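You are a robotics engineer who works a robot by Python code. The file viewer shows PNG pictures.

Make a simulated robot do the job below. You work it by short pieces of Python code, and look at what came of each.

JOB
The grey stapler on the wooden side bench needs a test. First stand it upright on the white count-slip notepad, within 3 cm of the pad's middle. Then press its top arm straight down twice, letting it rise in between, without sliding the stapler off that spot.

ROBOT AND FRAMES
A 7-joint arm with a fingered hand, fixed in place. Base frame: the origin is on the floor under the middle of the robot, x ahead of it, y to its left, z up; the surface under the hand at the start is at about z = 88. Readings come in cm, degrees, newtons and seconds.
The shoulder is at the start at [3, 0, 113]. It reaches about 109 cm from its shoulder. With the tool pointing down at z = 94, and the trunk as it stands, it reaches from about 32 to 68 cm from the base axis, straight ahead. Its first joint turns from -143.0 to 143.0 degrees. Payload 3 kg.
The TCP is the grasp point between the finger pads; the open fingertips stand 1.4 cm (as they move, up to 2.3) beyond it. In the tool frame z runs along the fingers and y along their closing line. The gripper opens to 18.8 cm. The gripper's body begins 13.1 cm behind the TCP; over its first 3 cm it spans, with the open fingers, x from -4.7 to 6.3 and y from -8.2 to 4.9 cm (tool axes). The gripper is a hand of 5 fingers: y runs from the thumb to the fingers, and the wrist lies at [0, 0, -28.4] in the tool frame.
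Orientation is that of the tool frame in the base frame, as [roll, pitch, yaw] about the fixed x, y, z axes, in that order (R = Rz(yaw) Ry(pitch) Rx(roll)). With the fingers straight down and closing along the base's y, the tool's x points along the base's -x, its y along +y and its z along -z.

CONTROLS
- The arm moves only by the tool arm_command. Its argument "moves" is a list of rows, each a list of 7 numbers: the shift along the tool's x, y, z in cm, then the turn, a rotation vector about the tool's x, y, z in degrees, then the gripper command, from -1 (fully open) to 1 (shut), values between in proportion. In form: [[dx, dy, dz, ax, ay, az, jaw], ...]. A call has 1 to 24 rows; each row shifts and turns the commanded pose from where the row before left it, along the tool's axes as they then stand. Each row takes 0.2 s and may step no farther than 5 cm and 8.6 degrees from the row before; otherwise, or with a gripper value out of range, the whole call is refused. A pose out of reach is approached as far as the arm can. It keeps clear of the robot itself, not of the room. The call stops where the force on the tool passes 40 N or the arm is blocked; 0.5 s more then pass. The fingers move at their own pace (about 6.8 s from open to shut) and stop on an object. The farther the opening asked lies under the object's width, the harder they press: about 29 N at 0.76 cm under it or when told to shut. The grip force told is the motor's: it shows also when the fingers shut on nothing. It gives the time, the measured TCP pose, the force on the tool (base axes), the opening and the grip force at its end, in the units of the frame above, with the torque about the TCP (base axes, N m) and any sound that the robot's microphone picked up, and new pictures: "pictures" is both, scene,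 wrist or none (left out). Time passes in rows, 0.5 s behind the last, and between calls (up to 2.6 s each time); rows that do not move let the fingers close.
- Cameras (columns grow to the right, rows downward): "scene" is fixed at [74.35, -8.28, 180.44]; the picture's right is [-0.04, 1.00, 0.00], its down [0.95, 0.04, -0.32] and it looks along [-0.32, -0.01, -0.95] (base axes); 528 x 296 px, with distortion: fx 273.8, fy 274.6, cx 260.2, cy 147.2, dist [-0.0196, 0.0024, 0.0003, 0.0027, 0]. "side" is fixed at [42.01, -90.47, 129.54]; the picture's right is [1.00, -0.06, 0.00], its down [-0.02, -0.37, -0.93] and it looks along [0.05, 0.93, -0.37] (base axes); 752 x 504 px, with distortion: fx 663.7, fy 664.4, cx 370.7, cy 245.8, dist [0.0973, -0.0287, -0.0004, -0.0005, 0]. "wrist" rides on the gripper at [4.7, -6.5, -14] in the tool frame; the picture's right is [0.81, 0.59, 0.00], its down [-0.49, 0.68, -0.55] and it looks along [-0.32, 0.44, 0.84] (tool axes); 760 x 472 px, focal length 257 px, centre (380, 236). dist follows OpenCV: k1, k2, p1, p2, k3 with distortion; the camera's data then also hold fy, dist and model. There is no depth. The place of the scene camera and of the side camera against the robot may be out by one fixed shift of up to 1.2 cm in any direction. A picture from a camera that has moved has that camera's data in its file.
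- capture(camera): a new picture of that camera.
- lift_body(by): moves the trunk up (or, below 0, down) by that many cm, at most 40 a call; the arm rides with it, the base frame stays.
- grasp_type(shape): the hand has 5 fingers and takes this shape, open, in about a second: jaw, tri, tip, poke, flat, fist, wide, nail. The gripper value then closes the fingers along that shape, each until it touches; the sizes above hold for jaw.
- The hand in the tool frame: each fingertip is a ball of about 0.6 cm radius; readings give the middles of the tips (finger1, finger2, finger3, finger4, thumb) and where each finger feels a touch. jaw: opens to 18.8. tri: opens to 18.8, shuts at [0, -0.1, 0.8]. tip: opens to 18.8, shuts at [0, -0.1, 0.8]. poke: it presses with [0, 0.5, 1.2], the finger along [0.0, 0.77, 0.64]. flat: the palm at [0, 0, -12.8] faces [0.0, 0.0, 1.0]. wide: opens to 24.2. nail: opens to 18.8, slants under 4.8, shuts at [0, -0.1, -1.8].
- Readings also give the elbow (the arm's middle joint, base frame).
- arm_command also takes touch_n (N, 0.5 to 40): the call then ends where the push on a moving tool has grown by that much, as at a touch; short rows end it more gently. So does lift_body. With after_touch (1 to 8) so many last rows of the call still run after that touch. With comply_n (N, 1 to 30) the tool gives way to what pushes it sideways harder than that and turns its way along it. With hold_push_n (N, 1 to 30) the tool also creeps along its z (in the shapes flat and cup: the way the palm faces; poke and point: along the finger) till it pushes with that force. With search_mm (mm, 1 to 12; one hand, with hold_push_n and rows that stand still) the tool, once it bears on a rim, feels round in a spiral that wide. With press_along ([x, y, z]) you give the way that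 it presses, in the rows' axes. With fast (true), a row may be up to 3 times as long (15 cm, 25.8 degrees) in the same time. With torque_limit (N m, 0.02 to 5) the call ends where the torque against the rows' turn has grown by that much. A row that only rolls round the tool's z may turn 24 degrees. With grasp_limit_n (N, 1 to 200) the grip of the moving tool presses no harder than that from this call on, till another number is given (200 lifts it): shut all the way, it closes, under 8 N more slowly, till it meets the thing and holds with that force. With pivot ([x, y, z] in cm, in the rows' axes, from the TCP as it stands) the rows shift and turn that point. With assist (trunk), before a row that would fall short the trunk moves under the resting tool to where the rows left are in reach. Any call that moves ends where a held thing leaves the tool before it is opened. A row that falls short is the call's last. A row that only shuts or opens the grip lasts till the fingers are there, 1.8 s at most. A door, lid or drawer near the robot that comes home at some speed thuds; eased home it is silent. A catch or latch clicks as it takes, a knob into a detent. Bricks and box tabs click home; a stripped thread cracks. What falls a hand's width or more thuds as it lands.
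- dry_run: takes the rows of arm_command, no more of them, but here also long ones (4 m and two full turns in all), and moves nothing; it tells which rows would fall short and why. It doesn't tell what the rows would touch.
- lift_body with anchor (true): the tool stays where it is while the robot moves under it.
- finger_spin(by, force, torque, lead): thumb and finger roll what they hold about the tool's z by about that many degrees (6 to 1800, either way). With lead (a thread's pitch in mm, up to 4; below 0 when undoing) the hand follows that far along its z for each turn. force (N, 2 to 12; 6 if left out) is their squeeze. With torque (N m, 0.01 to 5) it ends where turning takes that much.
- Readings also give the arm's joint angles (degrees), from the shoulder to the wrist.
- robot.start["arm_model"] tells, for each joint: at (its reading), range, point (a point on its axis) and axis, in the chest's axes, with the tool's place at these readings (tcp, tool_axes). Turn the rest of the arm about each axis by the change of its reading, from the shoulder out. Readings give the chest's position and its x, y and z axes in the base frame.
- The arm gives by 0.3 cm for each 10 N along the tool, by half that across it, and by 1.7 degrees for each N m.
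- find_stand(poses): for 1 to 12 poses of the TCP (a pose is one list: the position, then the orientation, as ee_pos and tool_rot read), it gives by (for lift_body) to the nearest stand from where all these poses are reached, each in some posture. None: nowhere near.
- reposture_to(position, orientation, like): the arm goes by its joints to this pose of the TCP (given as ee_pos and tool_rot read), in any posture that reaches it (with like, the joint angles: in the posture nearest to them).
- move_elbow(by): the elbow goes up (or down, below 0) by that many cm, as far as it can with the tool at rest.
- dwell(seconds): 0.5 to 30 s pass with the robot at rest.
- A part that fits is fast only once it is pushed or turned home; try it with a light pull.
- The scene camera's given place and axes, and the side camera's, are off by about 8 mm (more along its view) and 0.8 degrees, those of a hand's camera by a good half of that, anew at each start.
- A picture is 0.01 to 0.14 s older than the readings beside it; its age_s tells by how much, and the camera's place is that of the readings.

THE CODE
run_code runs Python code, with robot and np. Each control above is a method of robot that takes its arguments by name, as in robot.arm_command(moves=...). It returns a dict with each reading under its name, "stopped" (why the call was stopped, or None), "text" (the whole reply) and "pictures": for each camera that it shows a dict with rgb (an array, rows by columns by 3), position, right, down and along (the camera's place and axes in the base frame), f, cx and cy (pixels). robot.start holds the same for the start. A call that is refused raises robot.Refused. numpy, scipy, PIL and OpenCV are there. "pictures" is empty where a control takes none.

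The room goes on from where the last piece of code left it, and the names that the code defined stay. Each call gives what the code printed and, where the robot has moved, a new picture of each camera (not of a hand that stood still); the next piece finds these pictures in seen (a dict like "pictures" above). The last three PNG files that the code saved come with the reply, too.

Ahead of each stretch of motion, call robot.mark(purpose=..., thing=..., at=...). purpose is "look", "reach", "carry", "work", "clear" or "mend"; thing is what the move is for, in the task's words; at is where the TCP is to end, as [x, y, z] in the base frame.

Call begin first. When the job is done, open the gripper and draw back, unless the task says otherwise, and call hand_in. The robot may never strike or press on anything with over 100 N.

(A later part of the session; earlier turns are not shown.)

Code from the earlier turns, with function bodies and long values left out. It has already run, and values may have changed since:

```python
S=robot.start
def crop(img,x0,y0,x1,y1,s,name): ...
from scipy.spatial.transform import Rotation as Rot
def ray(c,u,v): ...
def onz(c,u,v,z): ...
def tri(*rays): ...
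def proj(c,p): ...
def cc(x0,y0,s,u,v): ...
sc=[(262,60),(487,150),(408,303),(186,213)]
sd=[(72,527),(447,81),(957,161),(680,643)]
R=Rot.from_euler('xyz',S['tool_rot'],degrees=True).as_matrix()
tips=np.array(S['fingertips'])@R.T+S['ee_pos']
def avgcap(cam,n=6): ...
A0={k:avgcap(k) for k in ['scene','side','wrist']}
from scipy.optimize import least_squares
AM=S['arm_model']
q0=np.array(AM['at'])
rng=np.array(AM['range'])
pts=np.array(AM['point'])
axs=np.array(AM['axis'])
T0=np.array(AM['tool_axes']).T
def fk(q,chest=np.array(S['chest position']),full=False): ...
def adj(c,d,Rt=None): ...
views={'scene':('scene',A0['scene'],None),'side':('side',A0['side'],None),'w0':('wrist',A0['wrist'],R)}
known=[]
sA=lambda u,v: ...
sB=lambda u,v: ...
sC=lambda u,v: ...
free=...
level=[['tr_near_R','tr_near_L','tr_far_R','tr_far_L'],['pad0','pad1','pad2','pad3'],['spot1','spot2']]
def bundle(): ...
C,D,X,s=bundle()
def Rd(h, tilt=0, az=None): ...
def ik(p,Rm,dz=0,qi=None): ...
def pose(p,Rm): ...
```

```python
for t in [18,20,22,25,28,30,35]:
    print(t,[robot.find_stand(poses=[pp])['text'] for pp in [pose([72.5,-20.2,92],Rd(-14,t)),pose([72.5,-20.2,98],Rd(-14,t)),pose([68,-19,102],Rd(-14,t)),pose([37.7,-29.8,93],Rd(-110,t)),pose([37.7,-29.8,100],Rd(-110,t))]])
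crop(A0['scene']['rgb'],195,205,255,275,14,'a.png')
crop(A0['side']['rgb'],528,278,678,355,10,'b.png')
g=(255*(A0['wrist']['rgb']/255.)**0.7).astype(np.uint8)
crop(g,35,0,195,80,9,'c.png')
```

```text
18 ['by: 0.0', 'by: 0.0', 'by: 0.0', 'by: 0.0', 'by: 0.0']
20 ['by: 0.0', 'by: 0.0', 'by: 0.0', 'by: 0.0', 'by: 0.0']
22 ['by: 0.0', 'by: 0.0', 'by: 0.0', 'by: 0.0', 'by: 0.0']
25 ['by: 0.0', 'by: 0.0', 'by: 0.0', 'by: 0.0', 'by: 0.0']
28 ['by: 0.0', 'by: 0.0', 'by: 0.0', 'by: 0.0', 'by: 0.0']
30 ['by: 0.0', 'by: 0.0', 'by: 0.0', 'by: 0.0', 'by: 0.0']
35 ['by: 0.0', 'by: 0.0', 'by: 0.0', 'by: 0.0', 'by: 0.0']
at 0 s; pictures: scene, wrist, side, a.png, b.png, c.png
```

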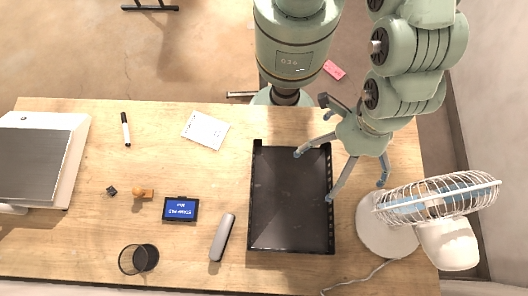

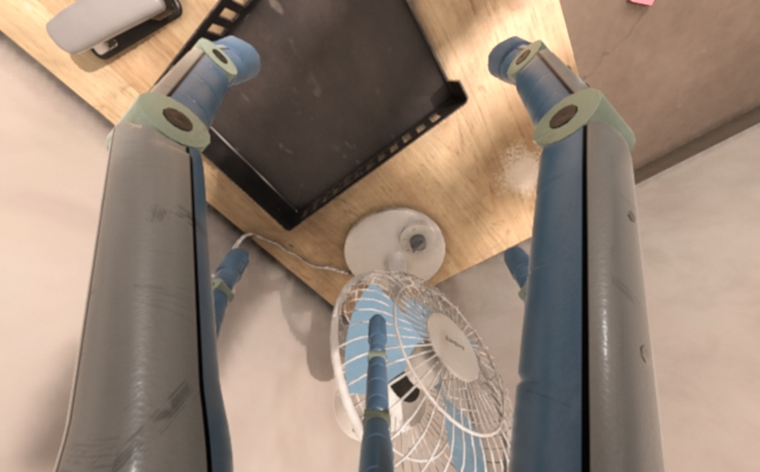

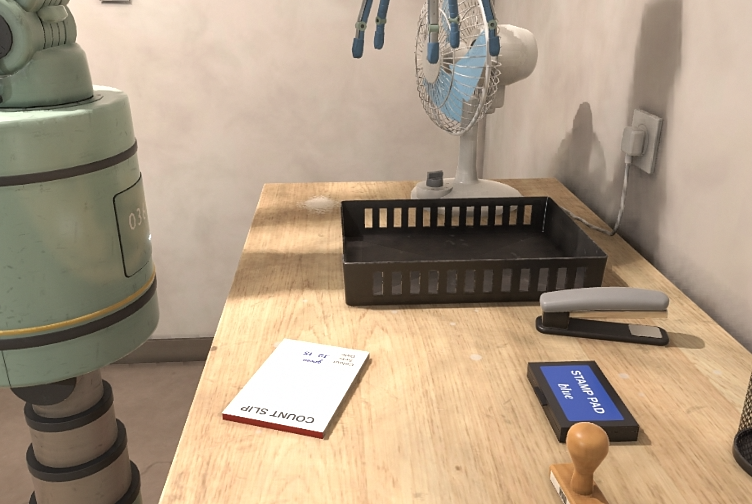

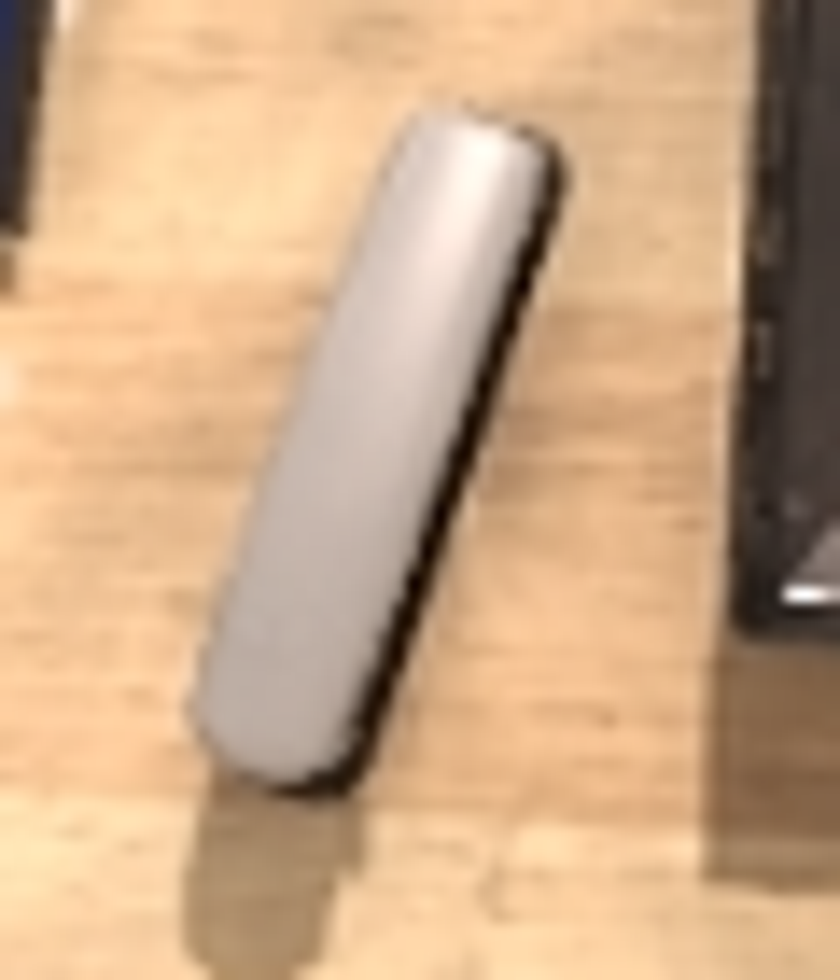

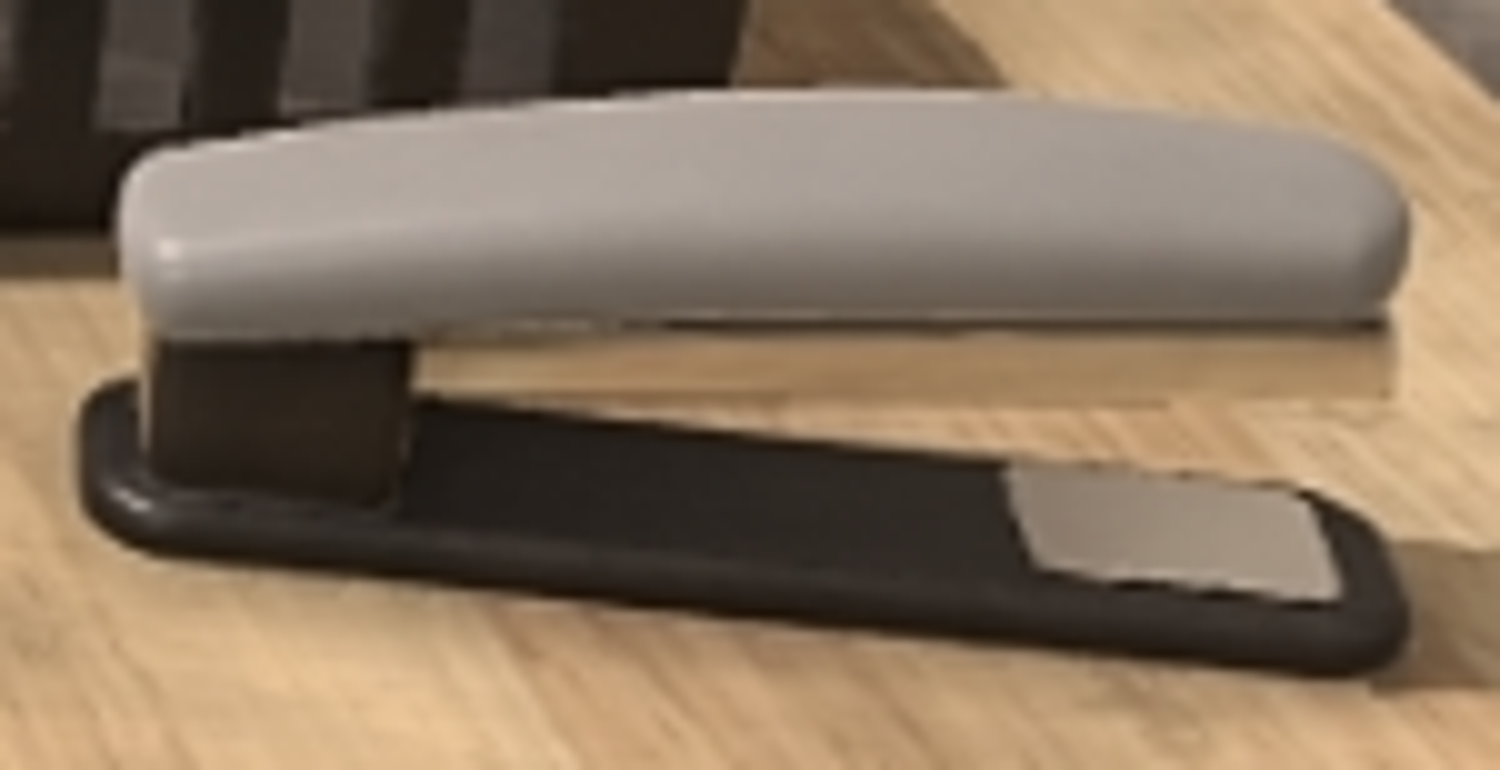

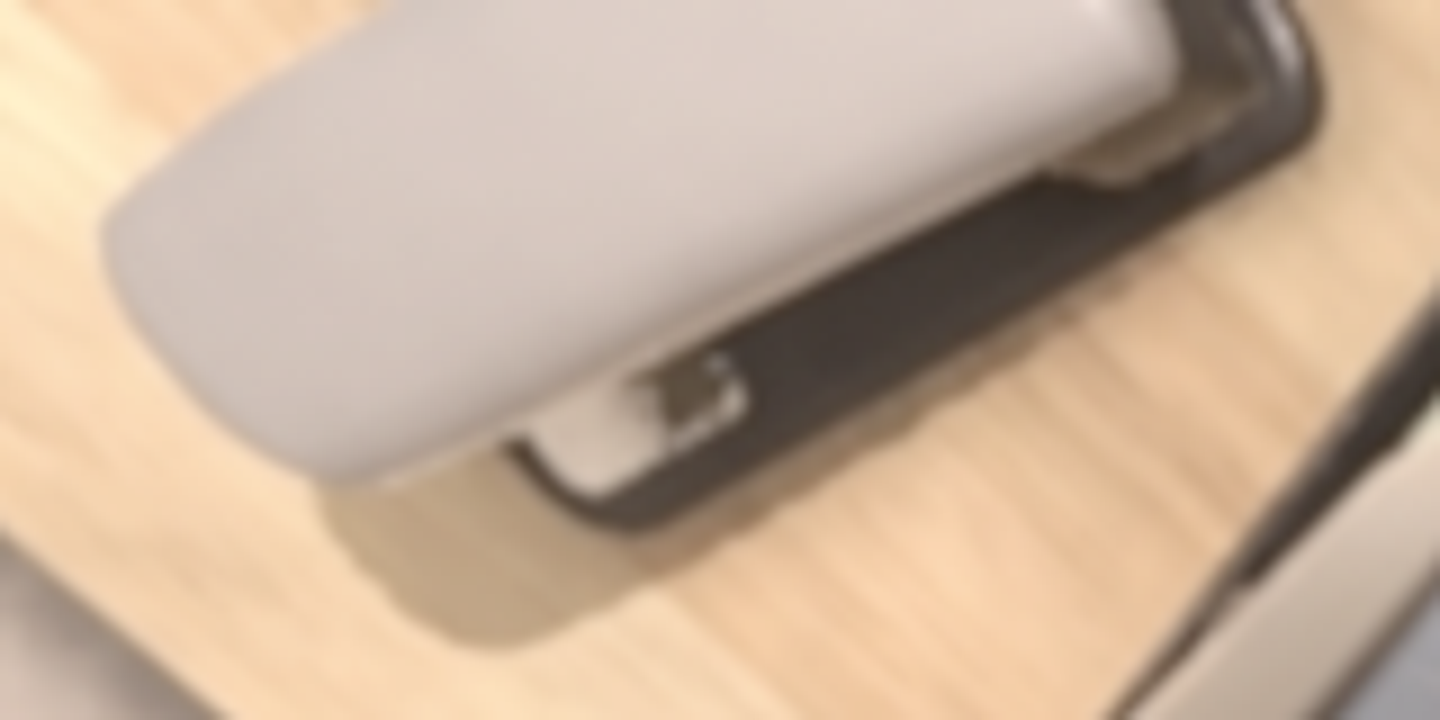

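```python
a_=lambda u,v:cc(195,205,14,u,v); b_=lambda u,v:cc(528,278,10,u,v); c_=lambda u,v:cc(35,0,9,u,v)
print('cover edges, scene')
for uv,z in [((398,140),92),((545,180),92),((295,400),92.6),((450,455),92.6),((200,670),93.2),((355,725),93.2)]:
    print(onz(C['scene'],*a_(*uv),z))
print('base left edge scene',[onz(C['scene'],*a_(*uv),88.5) for uv in [(568,195),(368,765)]])
print('base left edge wrist',[onz(C['w0'],*c_(*uv),88.3) for uv in [(1300,150),(680,520)]])
print('base right edge side',[onz(C['side'],*b_(*uv),88.2) for uv in [(200,560),(1320,678)]])
h=-14.3;u=np.array([np.cos(np.radians(h)),np.sin(np.radians(h)),0]);n=np.array([-u[1],u[0],0]);c0=np.array([73,-20.3,0])
def onside(c,uv,off,c0=c0,u=u,n=n):
    o,r=ray(c,*uv);t=((c0+off*n-o)@n)/(r@n);p=o+t*r;return np.array([(p-c0)@u,p[2]])
for nm,uv,off in [('cover low rear',(200,338),-1.5),('cover low mid',(750,322),-1.6),('cover low nose',(1370,318),-1.5),('top rear',(200,140),.7),('top mid',(750,90),.7),('top 3/4',(1100,103),.7),('top nose',(1320,138),.7),('mag low nose',(1390,400),-1.1),('mag low mid',(750,395),-1.1),('anvil',(1335,598),-1.3),('base rear',(78,440),1),('base nose',(1412,620),-1),('base bottom',(750,618),-1.8),('hinge',(410,500),-1.4)]:
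    print(nm,onside(C['side'],b_(*uv),off))
for nm,uv,off in [('w cover low rear',(1150,110),1.5),('w cover low mid',(800,275),1.6),('w cover low nose',(400,470),1.5)]:
    print(nm,onside(C['w0'],c_(*uv),off))
print('pen cup',onz(C['scene'],133,259,98),'stamp pad',onz(C['scene'],197,222,89.5),onz(C['scene'],199,199,89.5))
```

```text
cover edges, scene
[ 66.73 -20.51  92.  ]
[ 67.44 -17.21  92.  ]
[ 72.29 -22.18  92.6 ]
[ 73.25 -18.76  92.6 ]
[ 77.75 -23.57  93.2 ]
[ 78.66 -20.24  93.2 ]
base left edge scene [array([ 67.5 , -17.05,  88.5 ]), array([ 79.75, -20.57,  88.5 ])]
base left edge wrist [array([ 67.82, -17.38,  88.3 ]), array([ 79.8 , -20.64,  88.3 ])]
base right edge side [array([ 66.89, -20.39,  88.2 ]), array([ 78.83, -23.67,  88.2 ])]
cover low rear [-6.16 91.12]
cover low mid [-0.11 92.01]
cover low nose [ 6.43 92.69]
top rear [-6.19 92.67]
top mid [-0.06 93.91]
top 3/4 [ 3.76 94.1 ]
top nose [ 6.15 93.88]
mag low nose [ 6.89 91.48]
mag low mid [ 0.09 90.81]
anvil [ 6.64 88.97]
base rear [-7.23 88.29]
base nose [ 7.56 88.62]
base bottom [ 0.31 88.24]
hinge [-3.57 89.17]
w cover low rear [-5.67 91.29]
w cover low mid [-0.8  92.85]
w cover low nose [ 5.29 93.94]
pen cup [ 80.27 -43.52  98.  ] stamp pad [ 69.2  -28.89  89.5 ] [ 62.02 -29.07  89.5 ]
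at 0 s; pictures: none, as the robot has not moved
```

```python
def G(w): return float(np.clip(1-2*w/18.8,-1,1))
def PR(r): return np.array(r['ee_pos'],float),Rot.from_euler('xyz',r['tool_rot'],degrees=True).as_matrix()
def rows_from(p,Rm,traj):
    out=[]
    for (p2,R2,g) in traj:
        out.append([float(a) for a in np.r_[Rm.T@(np.array(p2)-p),np.degrees(Rot.from_matrix(Rm.T@R2).as_rotvec()),g]])
        p,Rm=np.array(p2,float),R2
    return out
def slerp(Ra,Rb,s): return Ra@Rot.from_rotvec(Rot.from_matrix(Ra.T@Rb).as_rotvec()*s).as_matrix()
def ease(t): t=np.clip(t,0,1); return t*t*(3-2*t)
def bez(ps,s):
    ps=[np.array(p,float) for p in ps]
    while len(ps)>1: ps=[a*(1-s)+b*s for a,b in zip(ps[:-1],ps[1:])]
    return ps[0]
TILT=22;H0=-15.2;H1=-110
p0,R0=PR(S)
Rg=Rd(H0,TILT);pg=np.array([72.3,-20.25,93.0])
ppre=pg-8*Rg[:,2]
way=[(ppre,Rg,.2),(pg,Rg,.2),(pg+[0,0,-.8],Rg,.2),(pg+[-1,0,5],Rg,.2),([55,-26,101],Rd(-60,TILT),.2),([38,-29,98],Rd(H1,TILT),.2),([38,-29,93.5],Rd(H1,TILT),.2),([38,-29,99],Rd(H1,TILT),.2),([36,-34.5,99],Rd(H1,0),.2),([36,-34.5,92.5],Rd(H1,0),.2)]
print(robot.dry_run(moves=rows_from(p0,R0,way))['text'])
N=22
tr1=[(bez([p0,p0+[0,-14,-1],ppre-8*Rg[:,2],ppre],ease(i/N)),slerp(R0,Rg,ease(i/(N-2))),G(7.5)) for i in range(1,N+1)]
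rw1=rows_from(p0,R0,tr1)
print(np.array(rw1));print(robot.dry_run(moves=rw1)['text'])
```

```text
every row is in reach
fingertips at the last pose, as now bent (base frame): [[36.5, -24.5, 91.6], [45.8, -31.7, 91.7], [41.7, -42.8, 91.7], [30.0, -42.4, 91.6], [26.7, -31.1, 91.6]]
[[-0.   -0.25  0.02  0.02 -0.16  0.11  0.2 ]
 [-0.02 -0.72  0.07  0.06 -0.46  0.31  0.2 ]
 [-0.08 -1.15  0.14  0.09 -0.72  0.49  0.2 ]
 [-0.19 -1.51  0.25  0.12 -0.95  0.65  0.2 ]
 [-0.35 -1.82  0.4   0.15 -1.15  0.78  0.2 ]
 [-0.54 -2.05  0.59  0.17 -1.31  0.89  0.2 ]
 [-0.75 -2.21  0.81  0.19 -1.44  0.98  0.2 ]
 [-0.96 -2.28  1.06  0.2  -1.54  1.05  0.2 ]
 [-1.13 -2.27  1.3   0.21 -1.61  1.09  0.2 ]
 [-1.25 -2.18  1.52  0.22 -1.64  1.12  0.2 ]
 [-1.3  -2.02  1.71  0.22 -1.64  1.12  0.2 ]
 [-1.28 -1.8   1.84  0.21 -1.61  1.09  0.2 ]
 [-1.2  -1.54  1.91  0.2  -1.54  1.05  0.2 ]
 [-1.05 -1.26  1.9   0.19 -1.44  0.98  0.2 ]
 [-0.87 -0.98  1.81  0.17 -1.31  0.89  0.2 ]
 [-0.66 -0.71  1.67  0.15 -1.15  0.78  0.2 ]
 [-0.46 -0.48  1.46  0.12 -0.95  0.65  0.2 ]
 [-0.29 -0.29  1.23  0.09 -0.72  0.49  0.2 ]
 [-0.15 -0.15  0.97  0.06 -0.46  0.31  0.2 ]
 [-0.06 -0.06  0.7   0.02 -0.16  0.11  0.2 ]
 [-0.02 -0.02  0.42  0.    0.    0.    0.2 ]
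 [-0.   -0.    0.14  0.    0.    0.    0.2 ]]
every row is in reach
fingertips at the last pose, as now bent (base frame): [[60.5, -20.2, 96.1], [66.6, -10.2, 97.4], [77.2, -13.1, 101.9], [77.5, -24.8, 103.2], [67.2, -29.1, 99.7]]
at 0 s; pictures: scene, wrist, side
```

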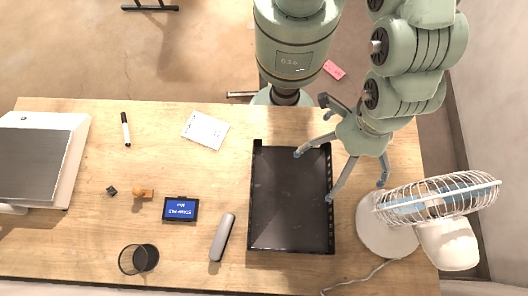

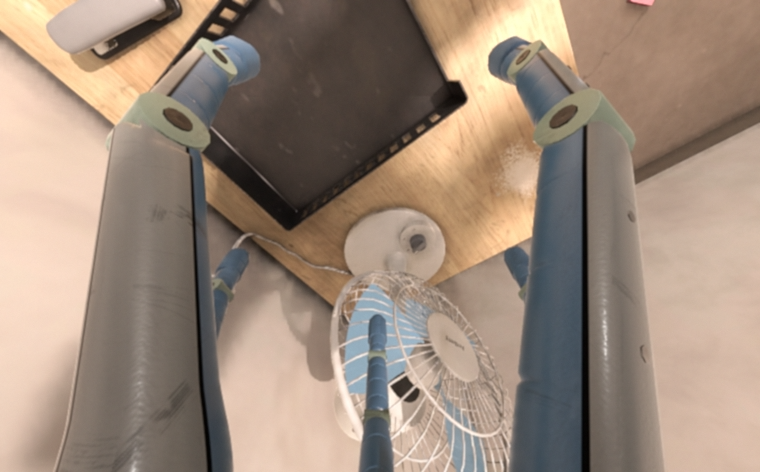

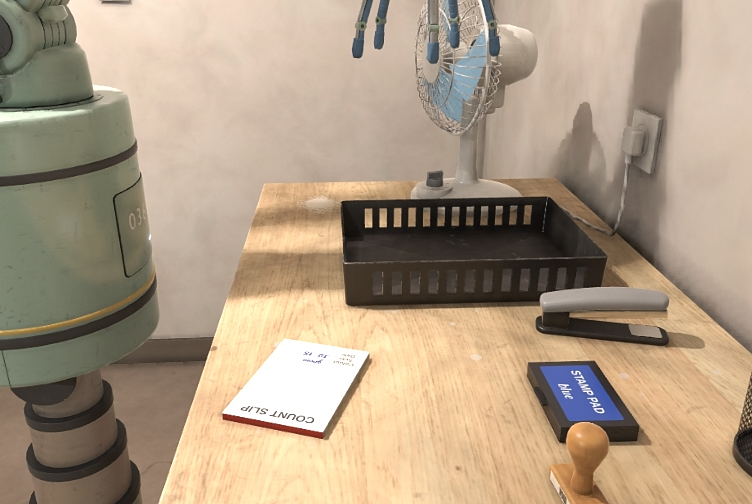

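```python
robot.mark(purpose="reach",thing="grey stapler",at=[float(a) for a in pg])
r=robot.grasp_type(shape="tri");print(r['text'])
ft=np.array(r['fingertips'])
print(ft@Rg.T+pg)
```

```text
time_s: 0.9
ee_pos: [54.79, 8.98, 118.9]
tool_rot: [180.0, -0.1, 180.0]
ft_force: [0.1, 0.6, 0.0]
torque: [0.0, 0.01, 0.04]
grip_width: 18.78
finger_force: 0.0
shape: tri
fingertips: [[13.53, -4.36, -1.46], [5.86, 8.1, 0.84], [-5.96, 8.11, 0.73], [-13.45, -4.37, -1.55], [0.05, -9.96, 0.79]]
joint angles: [3.0, 13.7, -8.3, 10.5, 12.4, 31.7, -80.7]
elbow: [34.84, 5.99, 153.92]
trunk travel left (down, up): [-23.8, 25.2]
chest position: [-0.14, 0.02, 121.52]
chest axes: [[1.0, 0.0, 0.0], [0.0, 1.0, 0.0], [0.0, 0.0, 1.0]]
[[ 58.52 -21.02  89.29]
 [ 69.48 -11.09  90.03]
 [ 80.02 -13.94  94.56]
 [ 82.63 -27.58  99.48]
 [ 69.93 -29.93  92.25]]
at 1 s; pictures: scene, wrist, side
```

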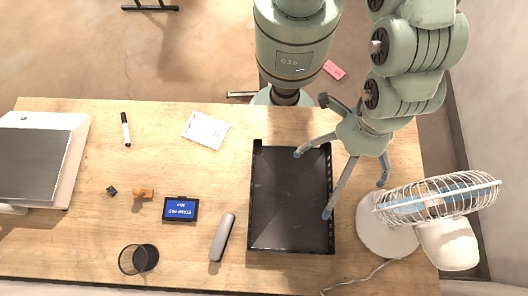

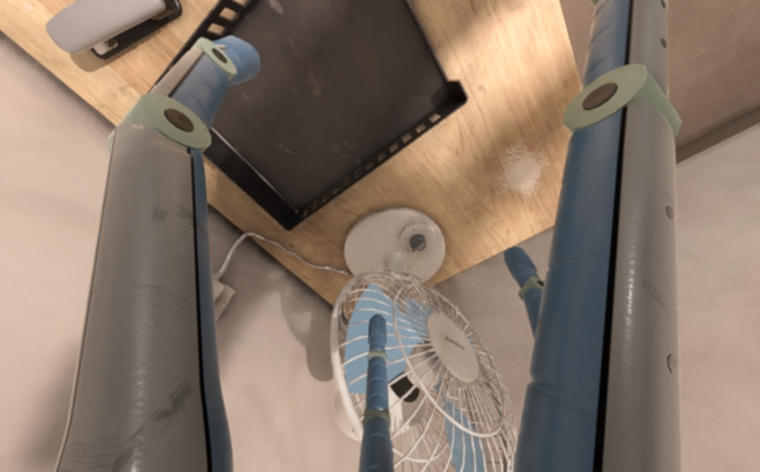

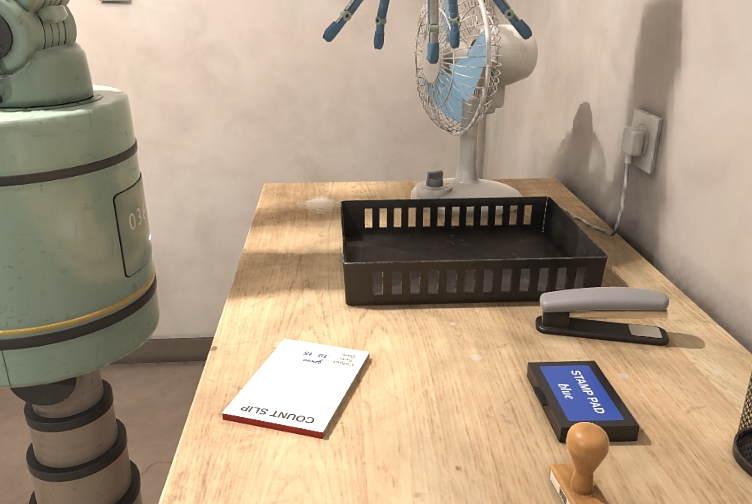

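```python
TILT=19
p0,R0=PR(r)
Rg=Rd(H0,TILT);pg=np.array([72.3,-20.25,93.0]);ppre=pg-7*Rg[:,2]
way=[(ppre,Rg,.2),(pg,Rg,.2),(pg+[0,0,-.6],Rg,.2),(pg+[-.3,0,4],Rg,.2),([55,-26,101],Rd(-60,TILT),.2),([38,-29,98],Rd(H1,TILT),.2),([38,-29,93.5],Rd(H1,TILT),.2)]
d=robot.dry_run(moves=rows_from(p0,R0,way));print(d['text'])
if d['text'].startswith('every row'):
    N=21
    tr1=[(bez([p0,p0+[0,-14,-1],ppre-8*Rg[:,2],ppre],ease(i/N)),slerp(R0,Rg,ease(i/(N-3))),G(7.0)) for i in range(1,N+1)]
    robot.mark(purpose="reach",thing="grey stapler",at=[float(a) for a in ppre])
    r=robot.arm_command(moves=rows_from(p0,R0,tr1));print(r['text']);print(ppre,pose(ppre,Rg))
```

```text
every row is in reach
fingertips at the last pose, as now bent (base frame): [[38.5, -15.0, 90.4], [47.5, -26.8, 90.8], [43.7, -37.2, 94.6], [29.7, -39.0, 99.2], [28.6, -25.8, 92.7]]
time_s: 5.4
ee_pos: [70.07, -19.55, 99.56]
tool_rot: [179.9, 18.9, 164.9]
ft_force: [-0.2, -0.4, 0.6]
torque: [-0.01, -0.02, -0.01]
grip_width: 6.96
finger_force: 0.0
shape: tri
fingertips: [[13.6, -4.45, -1.59], [2.46, 3.33, 0.82], [-2.42, 3.33, 0.67], [-13.54, -4.39, -1.61], [-0.01, -4.1, 0.59]]
joint angles: [17.3, 22.4, -0.5, 10.7, 1.1, 17.1, -91.7]
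elbow: [42.56, -11.83, 139.0]
joints allow a turn about the tool's z of: [270.0, -90.0]
trunk travel left (down, up): [-23.8, 25.2]
chest position: [-0.14, 0.02, 121.52]
chest axes: [[1.0, 0.0, 0.0], [0.0, 1.0, 0.0], [0.0, 0.0, 1.0]]
[ 70.1  -19.65  99.62] [70.10074952611754, -19.65247687093879, 99.61863002919522, 180.0, 19.0, 164.79999999999998]
at 5 s; pictures: scene, wrist, side
```

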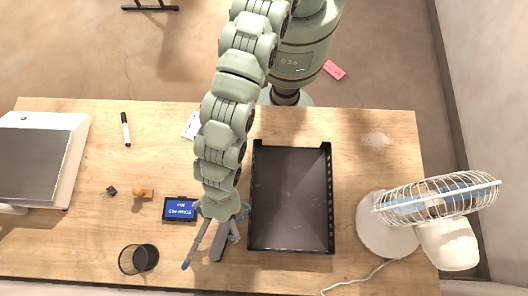

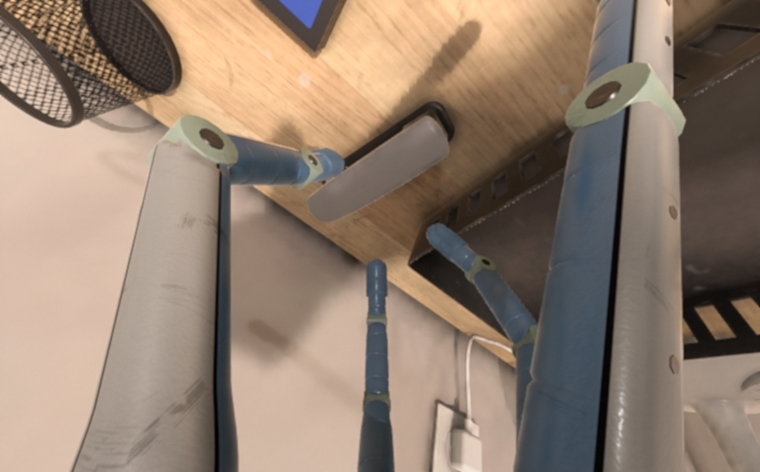

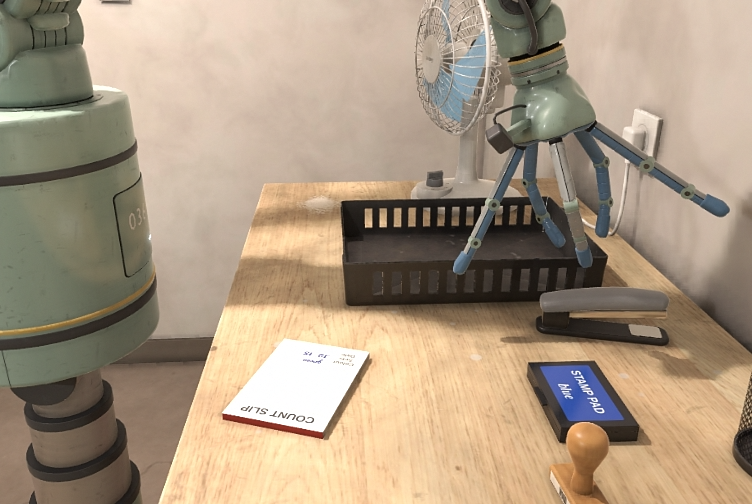

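```python
r1=r;p1,R1=PR(r1)
A1={k:avgcap(k,4) for k in ['scene','side','wrist']}
tips1=np.array(r1['fingertips'])@R1.T+p1;print(tips1)
print((proj(C['side'],tips1)-[440,170]+.5)*5)
crop(A1['side']['rgb'],440,170,740,390,5,'a.png')
crop(A1['wrist']['rgb'],270,20,480,290,5,'b.png')
crop(A1['scene']['rgb'],150,170,270,285,8,'c.png')
print((proj(C['scene'],tips1)-[150,170]+.5)*8)
w1=adj(A1['wrist'],D['wrist'],R1)
print((proj(w1,tips1)-[270,20]+.5)*5)
print((proj(w1,np.array([X['tr_far_R'],[66.08,-18.63,92.13],[79.83,-21.93,93.3]]))-[270,20]+.5)*5)
```

```text
[[ 55.99 -20.36  96.65]
 [ 68.95 -15.8   97.99]
 [ 73.36 -16.99  99.72]
 [ 80.79 -26.99 105.46]
 [ 69.2  -23.56  99.  ]]
[[ 105.67  510.76]
 [ 604.96  369.43]
 [ 814.4   316.29]
 [1412.14  218.92]
 [ 735.87  458.6 ]]
[[598.6   59.85]
 [690.79 415.88]
 [642.32 544.47]
 [279.65 780.34]
 [467.84 410.99]]
[[1817.97 -469.59]
 [ 827.58 1049.55]
 [ 535.3  1225.22]
 [-497.39 1360.47]
 [ 314.12  720.  ]]
[[ 692.25 1218.74]
 [ 876.15  572.94]
 [ 245.62  976.91]]
at 5 s; pictures: a.png, b.png, c.png
```

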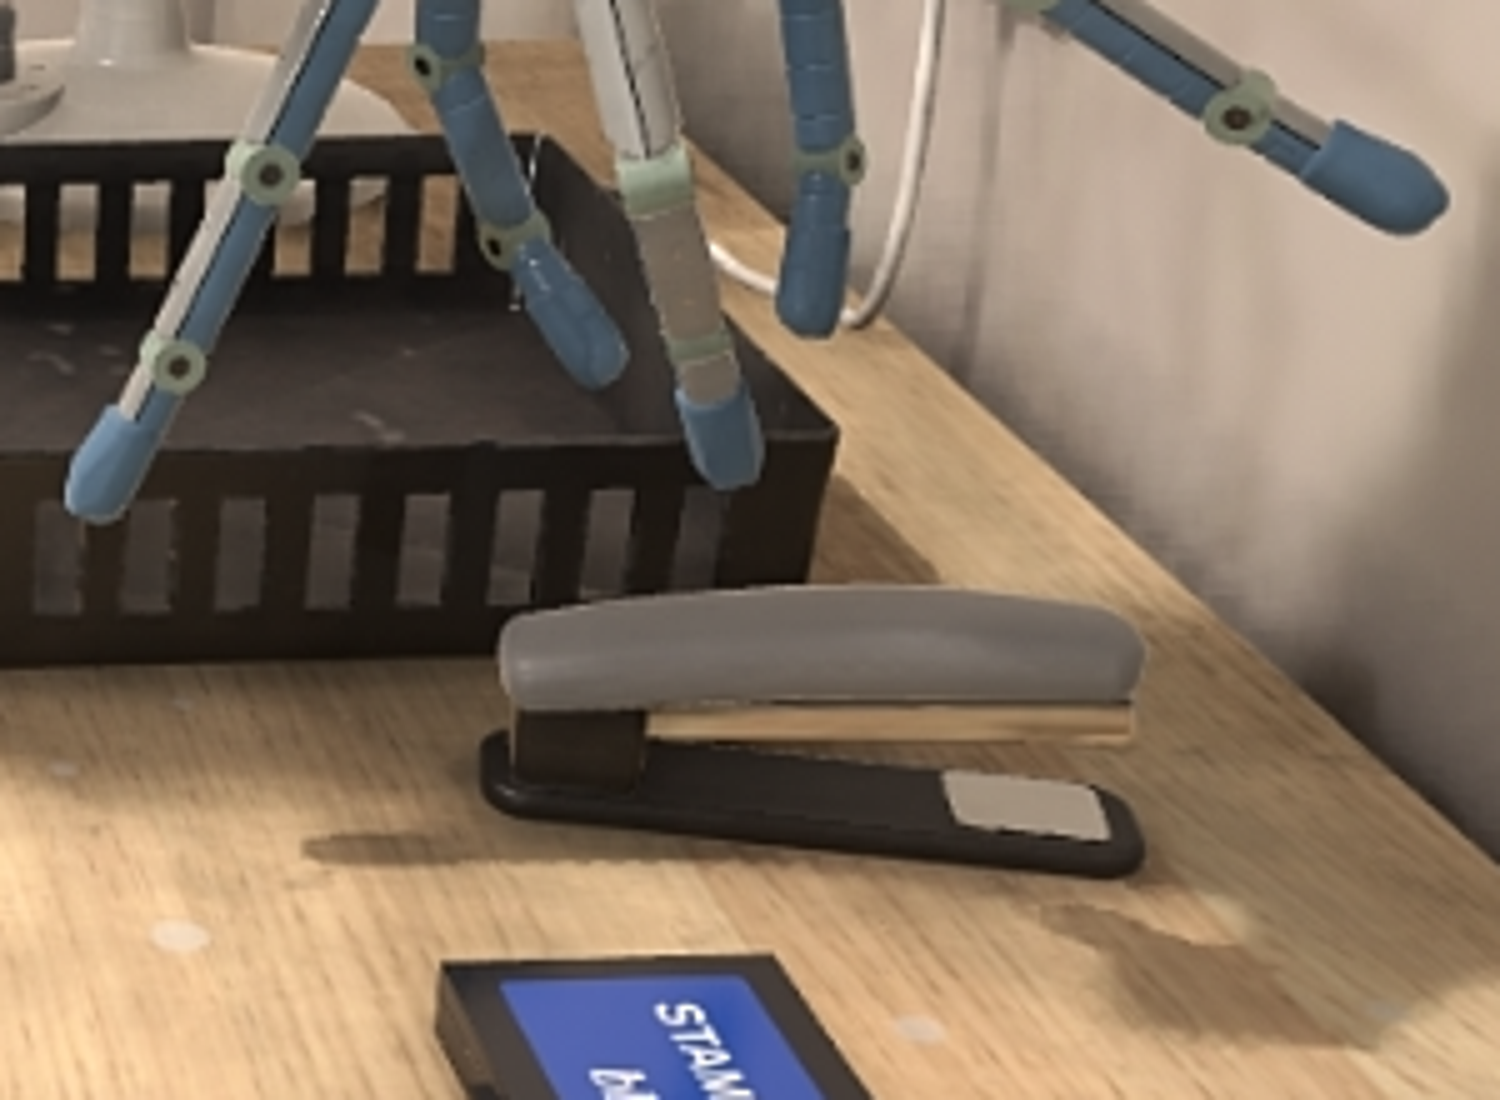

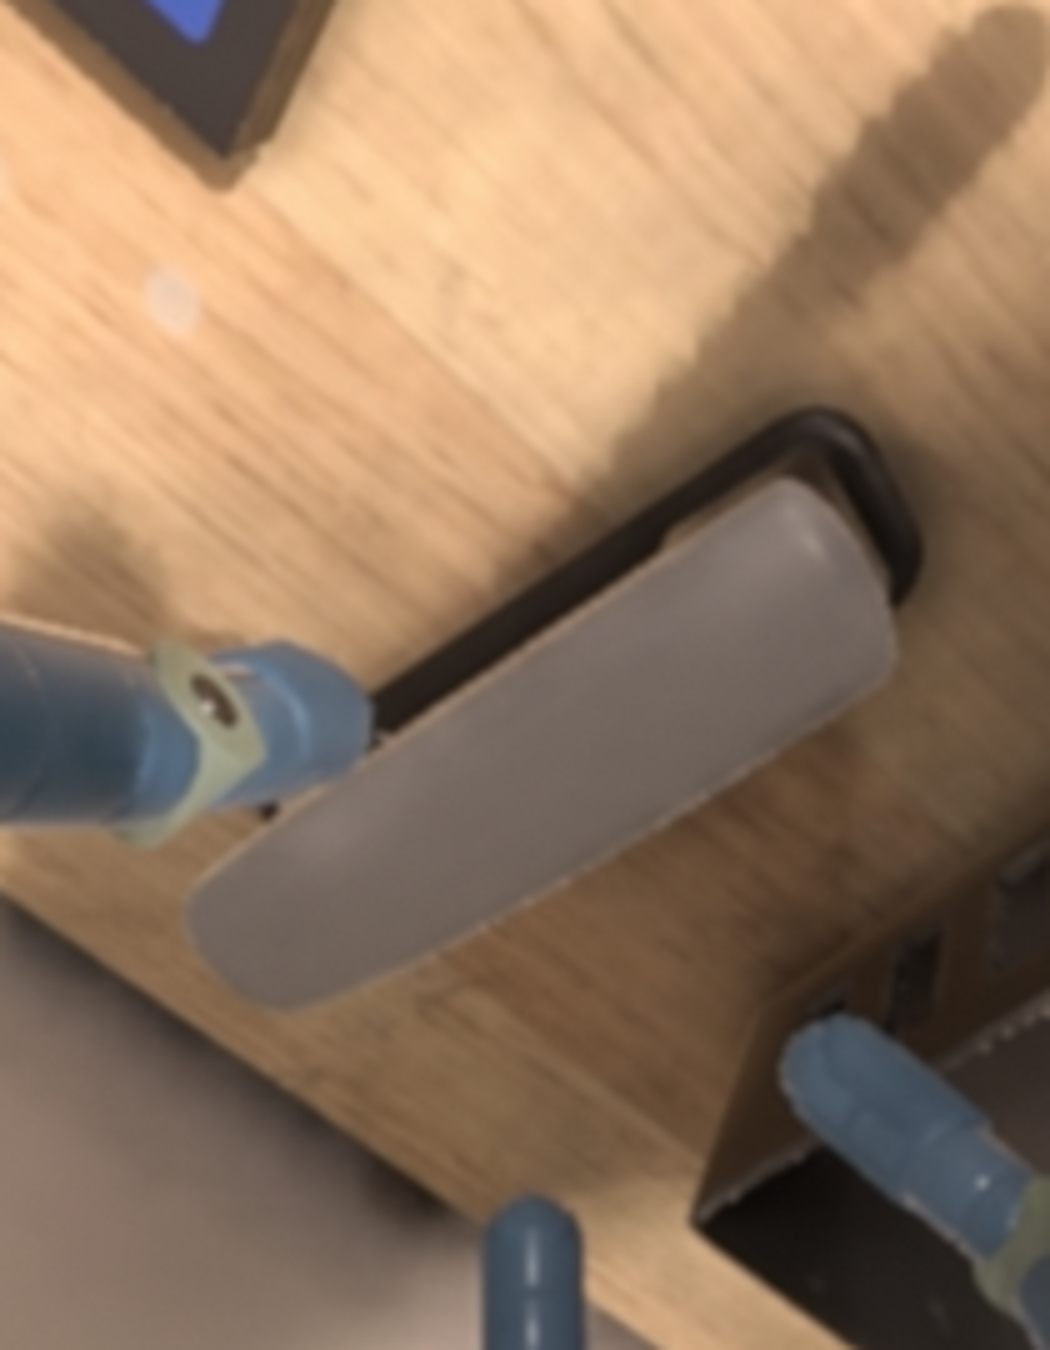

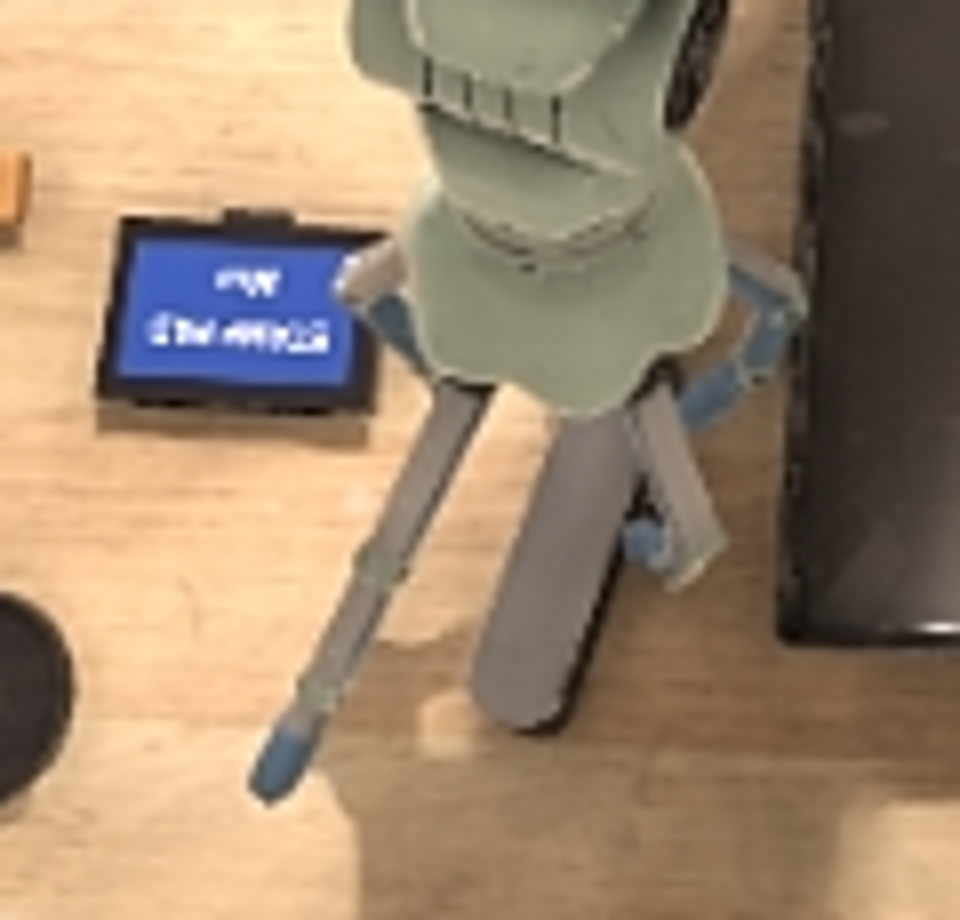

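```python
views['w1']=('wrist',A1['wrist'],R1)
dA=lambda u,v:cc(440,170,5,u,v); dB=lambda u,v:cc(270,20,5,u,v); dC=lambda u,v:cc(150,170,8,u,v)
for i,uv in enumerate([(96,495),(599,363),(810,312),(1417,203),(730,460)]): known.append(('side',tips1[i],dA(*uv),1.2))
for i,uv in [(2,(643,541)),(3,(270,783))]: known.append(('scene',tips1[i],dC(*uv),.7))
for i,uv in [(1,(828,1065)),(2,(532,1240)),(4,(315,715))]: known.append(('w1',tips1[i],dB(*uv),2.))
free['tr_far_R']['w1']=dB(688,1222)
free['spot3']={'scene':dC(357,497),'side':dA(917,1027),'w1':dB(174,298)}
free['sp_c']={'scene':cc(150,100,6,283,731),'side':dA(773,953),'w1':dB(226,163)}
level.append(['spot1','spot3'])
C,D,X,s=bundle();print(D);print(np.abs(s.fun).max())
for n_ in X: print(n_,X[n_])
print('wrist cover edges')
for a,b,z in [((760,490),(870,690),91.9),((520,645),(630,845),92.6),((215,875),(320,1003),93.2)]:
    pa,pb=onz(C['w1'],*dB(*a),z-.3),onz(C['w1'],*dB(*b),z);print(pa,pb,(pa+pb)/2)
print([onz(C['w1'],*dB(*uv),88.4) for uv in [(780,420),(380,690)]])
for a,b,z in [((398,140),(545,180),92),((295,400),(450,455),92.6),((200,670),(355,725),93.2)]:
    print((onz(C['scene'],*a_(*a),z)+onz(C['scene'],*a_(*b),z))/2)
h=-15.2;u=np.array([np.cos(np.radians(h)),np.sin(np.radians(h)),0]);n=np.array([-u[1],u[0],0]);c0=np.array([73,-20.45,0])
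for nm,uv,off in [('cover low rear',(200,338),-1.5),('cover low mid',(750,322),-1.6),('cover low nose',(1370,318),-1.5),('top rear',(200,140),.7),('top mid',(750,90),.7),('top 3/4',(1100,103),.7),('top nose',(1320,138),.7),('mag low nose',(1390,400),-1.1),('base rear',(78,440),1),('base nose',(1412,620),-1),('base bottom',(750,618),-1.8)]:
    print(nm,onside(C['side'],b_(*uv),off,c0,u,n))
```

```text
{'scene': array([-1.05,  0.68, -2.28, -0.75, -0.38,  0.13]), 'side': array([-0.06,  0.55, -1.31, -0.38,  0.23,  0.13]), 'wrist': array([ 0.1 ,  0.38,  0.46, -0.21,  0.32,  0.22])}
2.4817941126277674
tr_near_R [ 42.6  -12.36  94.55]
tr_near_L [42.61 12.59 94.58]
tr_far_R [ 76.5  -12.43  94.57]
tr_far_L [76.53 12.56 94.6 ]
knob [60.01 28.22 94.84]
spot1 [ 57.21 -25.38  88.18]
pad0 [ 30.33 -35.01  88.91]
pad1 [ 35.41 -21.    88.86]
pad2 [ 45.19 -24.72  88.89]
pad3 [ 40.16 -38.47  88.83]
spot3 [ 72.19 -29.74  88.2 ]
sp_c [ 69.08 -29.33  89.86]
wrist cover edges
[ 66.54 -20.6   91.6 ] [ 67.43 -17.35  91.9 ] [ 66.98 -18.97  91.75]
[ 70.56 -21.86  92.3 ] [ 71.92 -18.33  92.6 ] [ 71.24 -20.09  92.45]
[ 78.21 -23.55  92.9 ] [ 79.09 -20.47  93.2 ] [ 78.65 -22.01  93.05]
[array([ 66.64, -20.68,  88.4 ]), array([ 75.66, -23.15,  88.4 ])]
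[ 67.13 -18.89  92.  ]
[ 72.81 -20.49  92.6 ]
[ 78.25 -21.92  93.2 ]
cover low rear [-6.1  91.03]
cover low mid [-0.06 91.96]
cover low nose [ 6.44 92.69]
top rear [-6.17 92.58]
top mid [-0.05 93.86]
top 3/4 [ 3.75 94.08]
top nose [ 6.12 93.87]
mag low nose [ 6.89 91.49]
base rear [-7.22 88.2 ]
base nose [ 7.55 88.64]
base bottom [ 0.35 88.2 ]
at 5 s; pictures: none, as the robot has not moved
```

```python
pc_,Rc_=ppre.copy(),Rg.copy()
pg=np.array([72.5,-20.2,93.1])
N=8
tr=[(pc_+(pg-pc_)*ease(i/N),Rg,G(5.8)) for i in range(1,N+1)]+[(pg,Rg,1.0)]*3
robot.mark(purpose="reach",thing="grey stapler",at=[float(a) for a in pg])
r=robot.arm_command(moves=rows_from(pc_,Rc_,tr),grasp_limit_n=16);print(r['text'])
pc_=pg.copy()
p2,R2=PR(r);print(np.array(r['fingertips'])@R2.T+p2)
A2={k:avgcap(k,3) for k in ['side','wrist']}
crop(A2['side']['rgb'],440,170,740,390,5,'a.png')
crop(A2['wrist']['rgb'],270,60,500,290,5,'b.png')
```

```text
time_s: 9.7
ee_pos: [72.57, -20.16, 93.11]
tool_rot: [179.8, 19.0, 164.9]
ft_force: [0.8, 0.0, -0.1]
mean force: [0.68, 0.83, 0.17]
torque: [0.03, 0.0, 0.01]
grip_width: 3.75
finger_force: 15.8
shape: tri
fingertips: [[11.12, -3.59, 0.07], [1.14, 1.65, 0.7], [-1.21, 1.69, 0.66], [-10.8, -3.46, 0.27], [0.06, -2.45, 0.67]]
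touch: [-, [1.17, 1.31, 0.59], [-1.24, 1.34, 0.66], -, [-0.02, -2.23, 0.73]]
joint angles: [17.3, 26.9, -0.6, 6.8, 0.7, 17.6, -91.3]
elbow: [44.71, -12.34, 131.85]
joints allow a turn about the tool's z of: [270.0, -90.0]
trunk travel left (down, up): [-23.8, 25.2]
chest position: [-0.13, 0.03, 121.52]
chest axes: [[1.0, 0.0, -0.0001], [0.0, 1.0, 0.0], [0.0001, 0.0, 1.0]]
[[ 61.51 -20.89  89.41]
 [ 72.18 -18.34  92.08]
 [ 74.32 -18.88  92.89]
 [ 81.62 -26.18  96.36]
 [ 72.09 -22.57  92.45]]
at 10 s; pictures: scene, wrist, side, a.png, b.png
```

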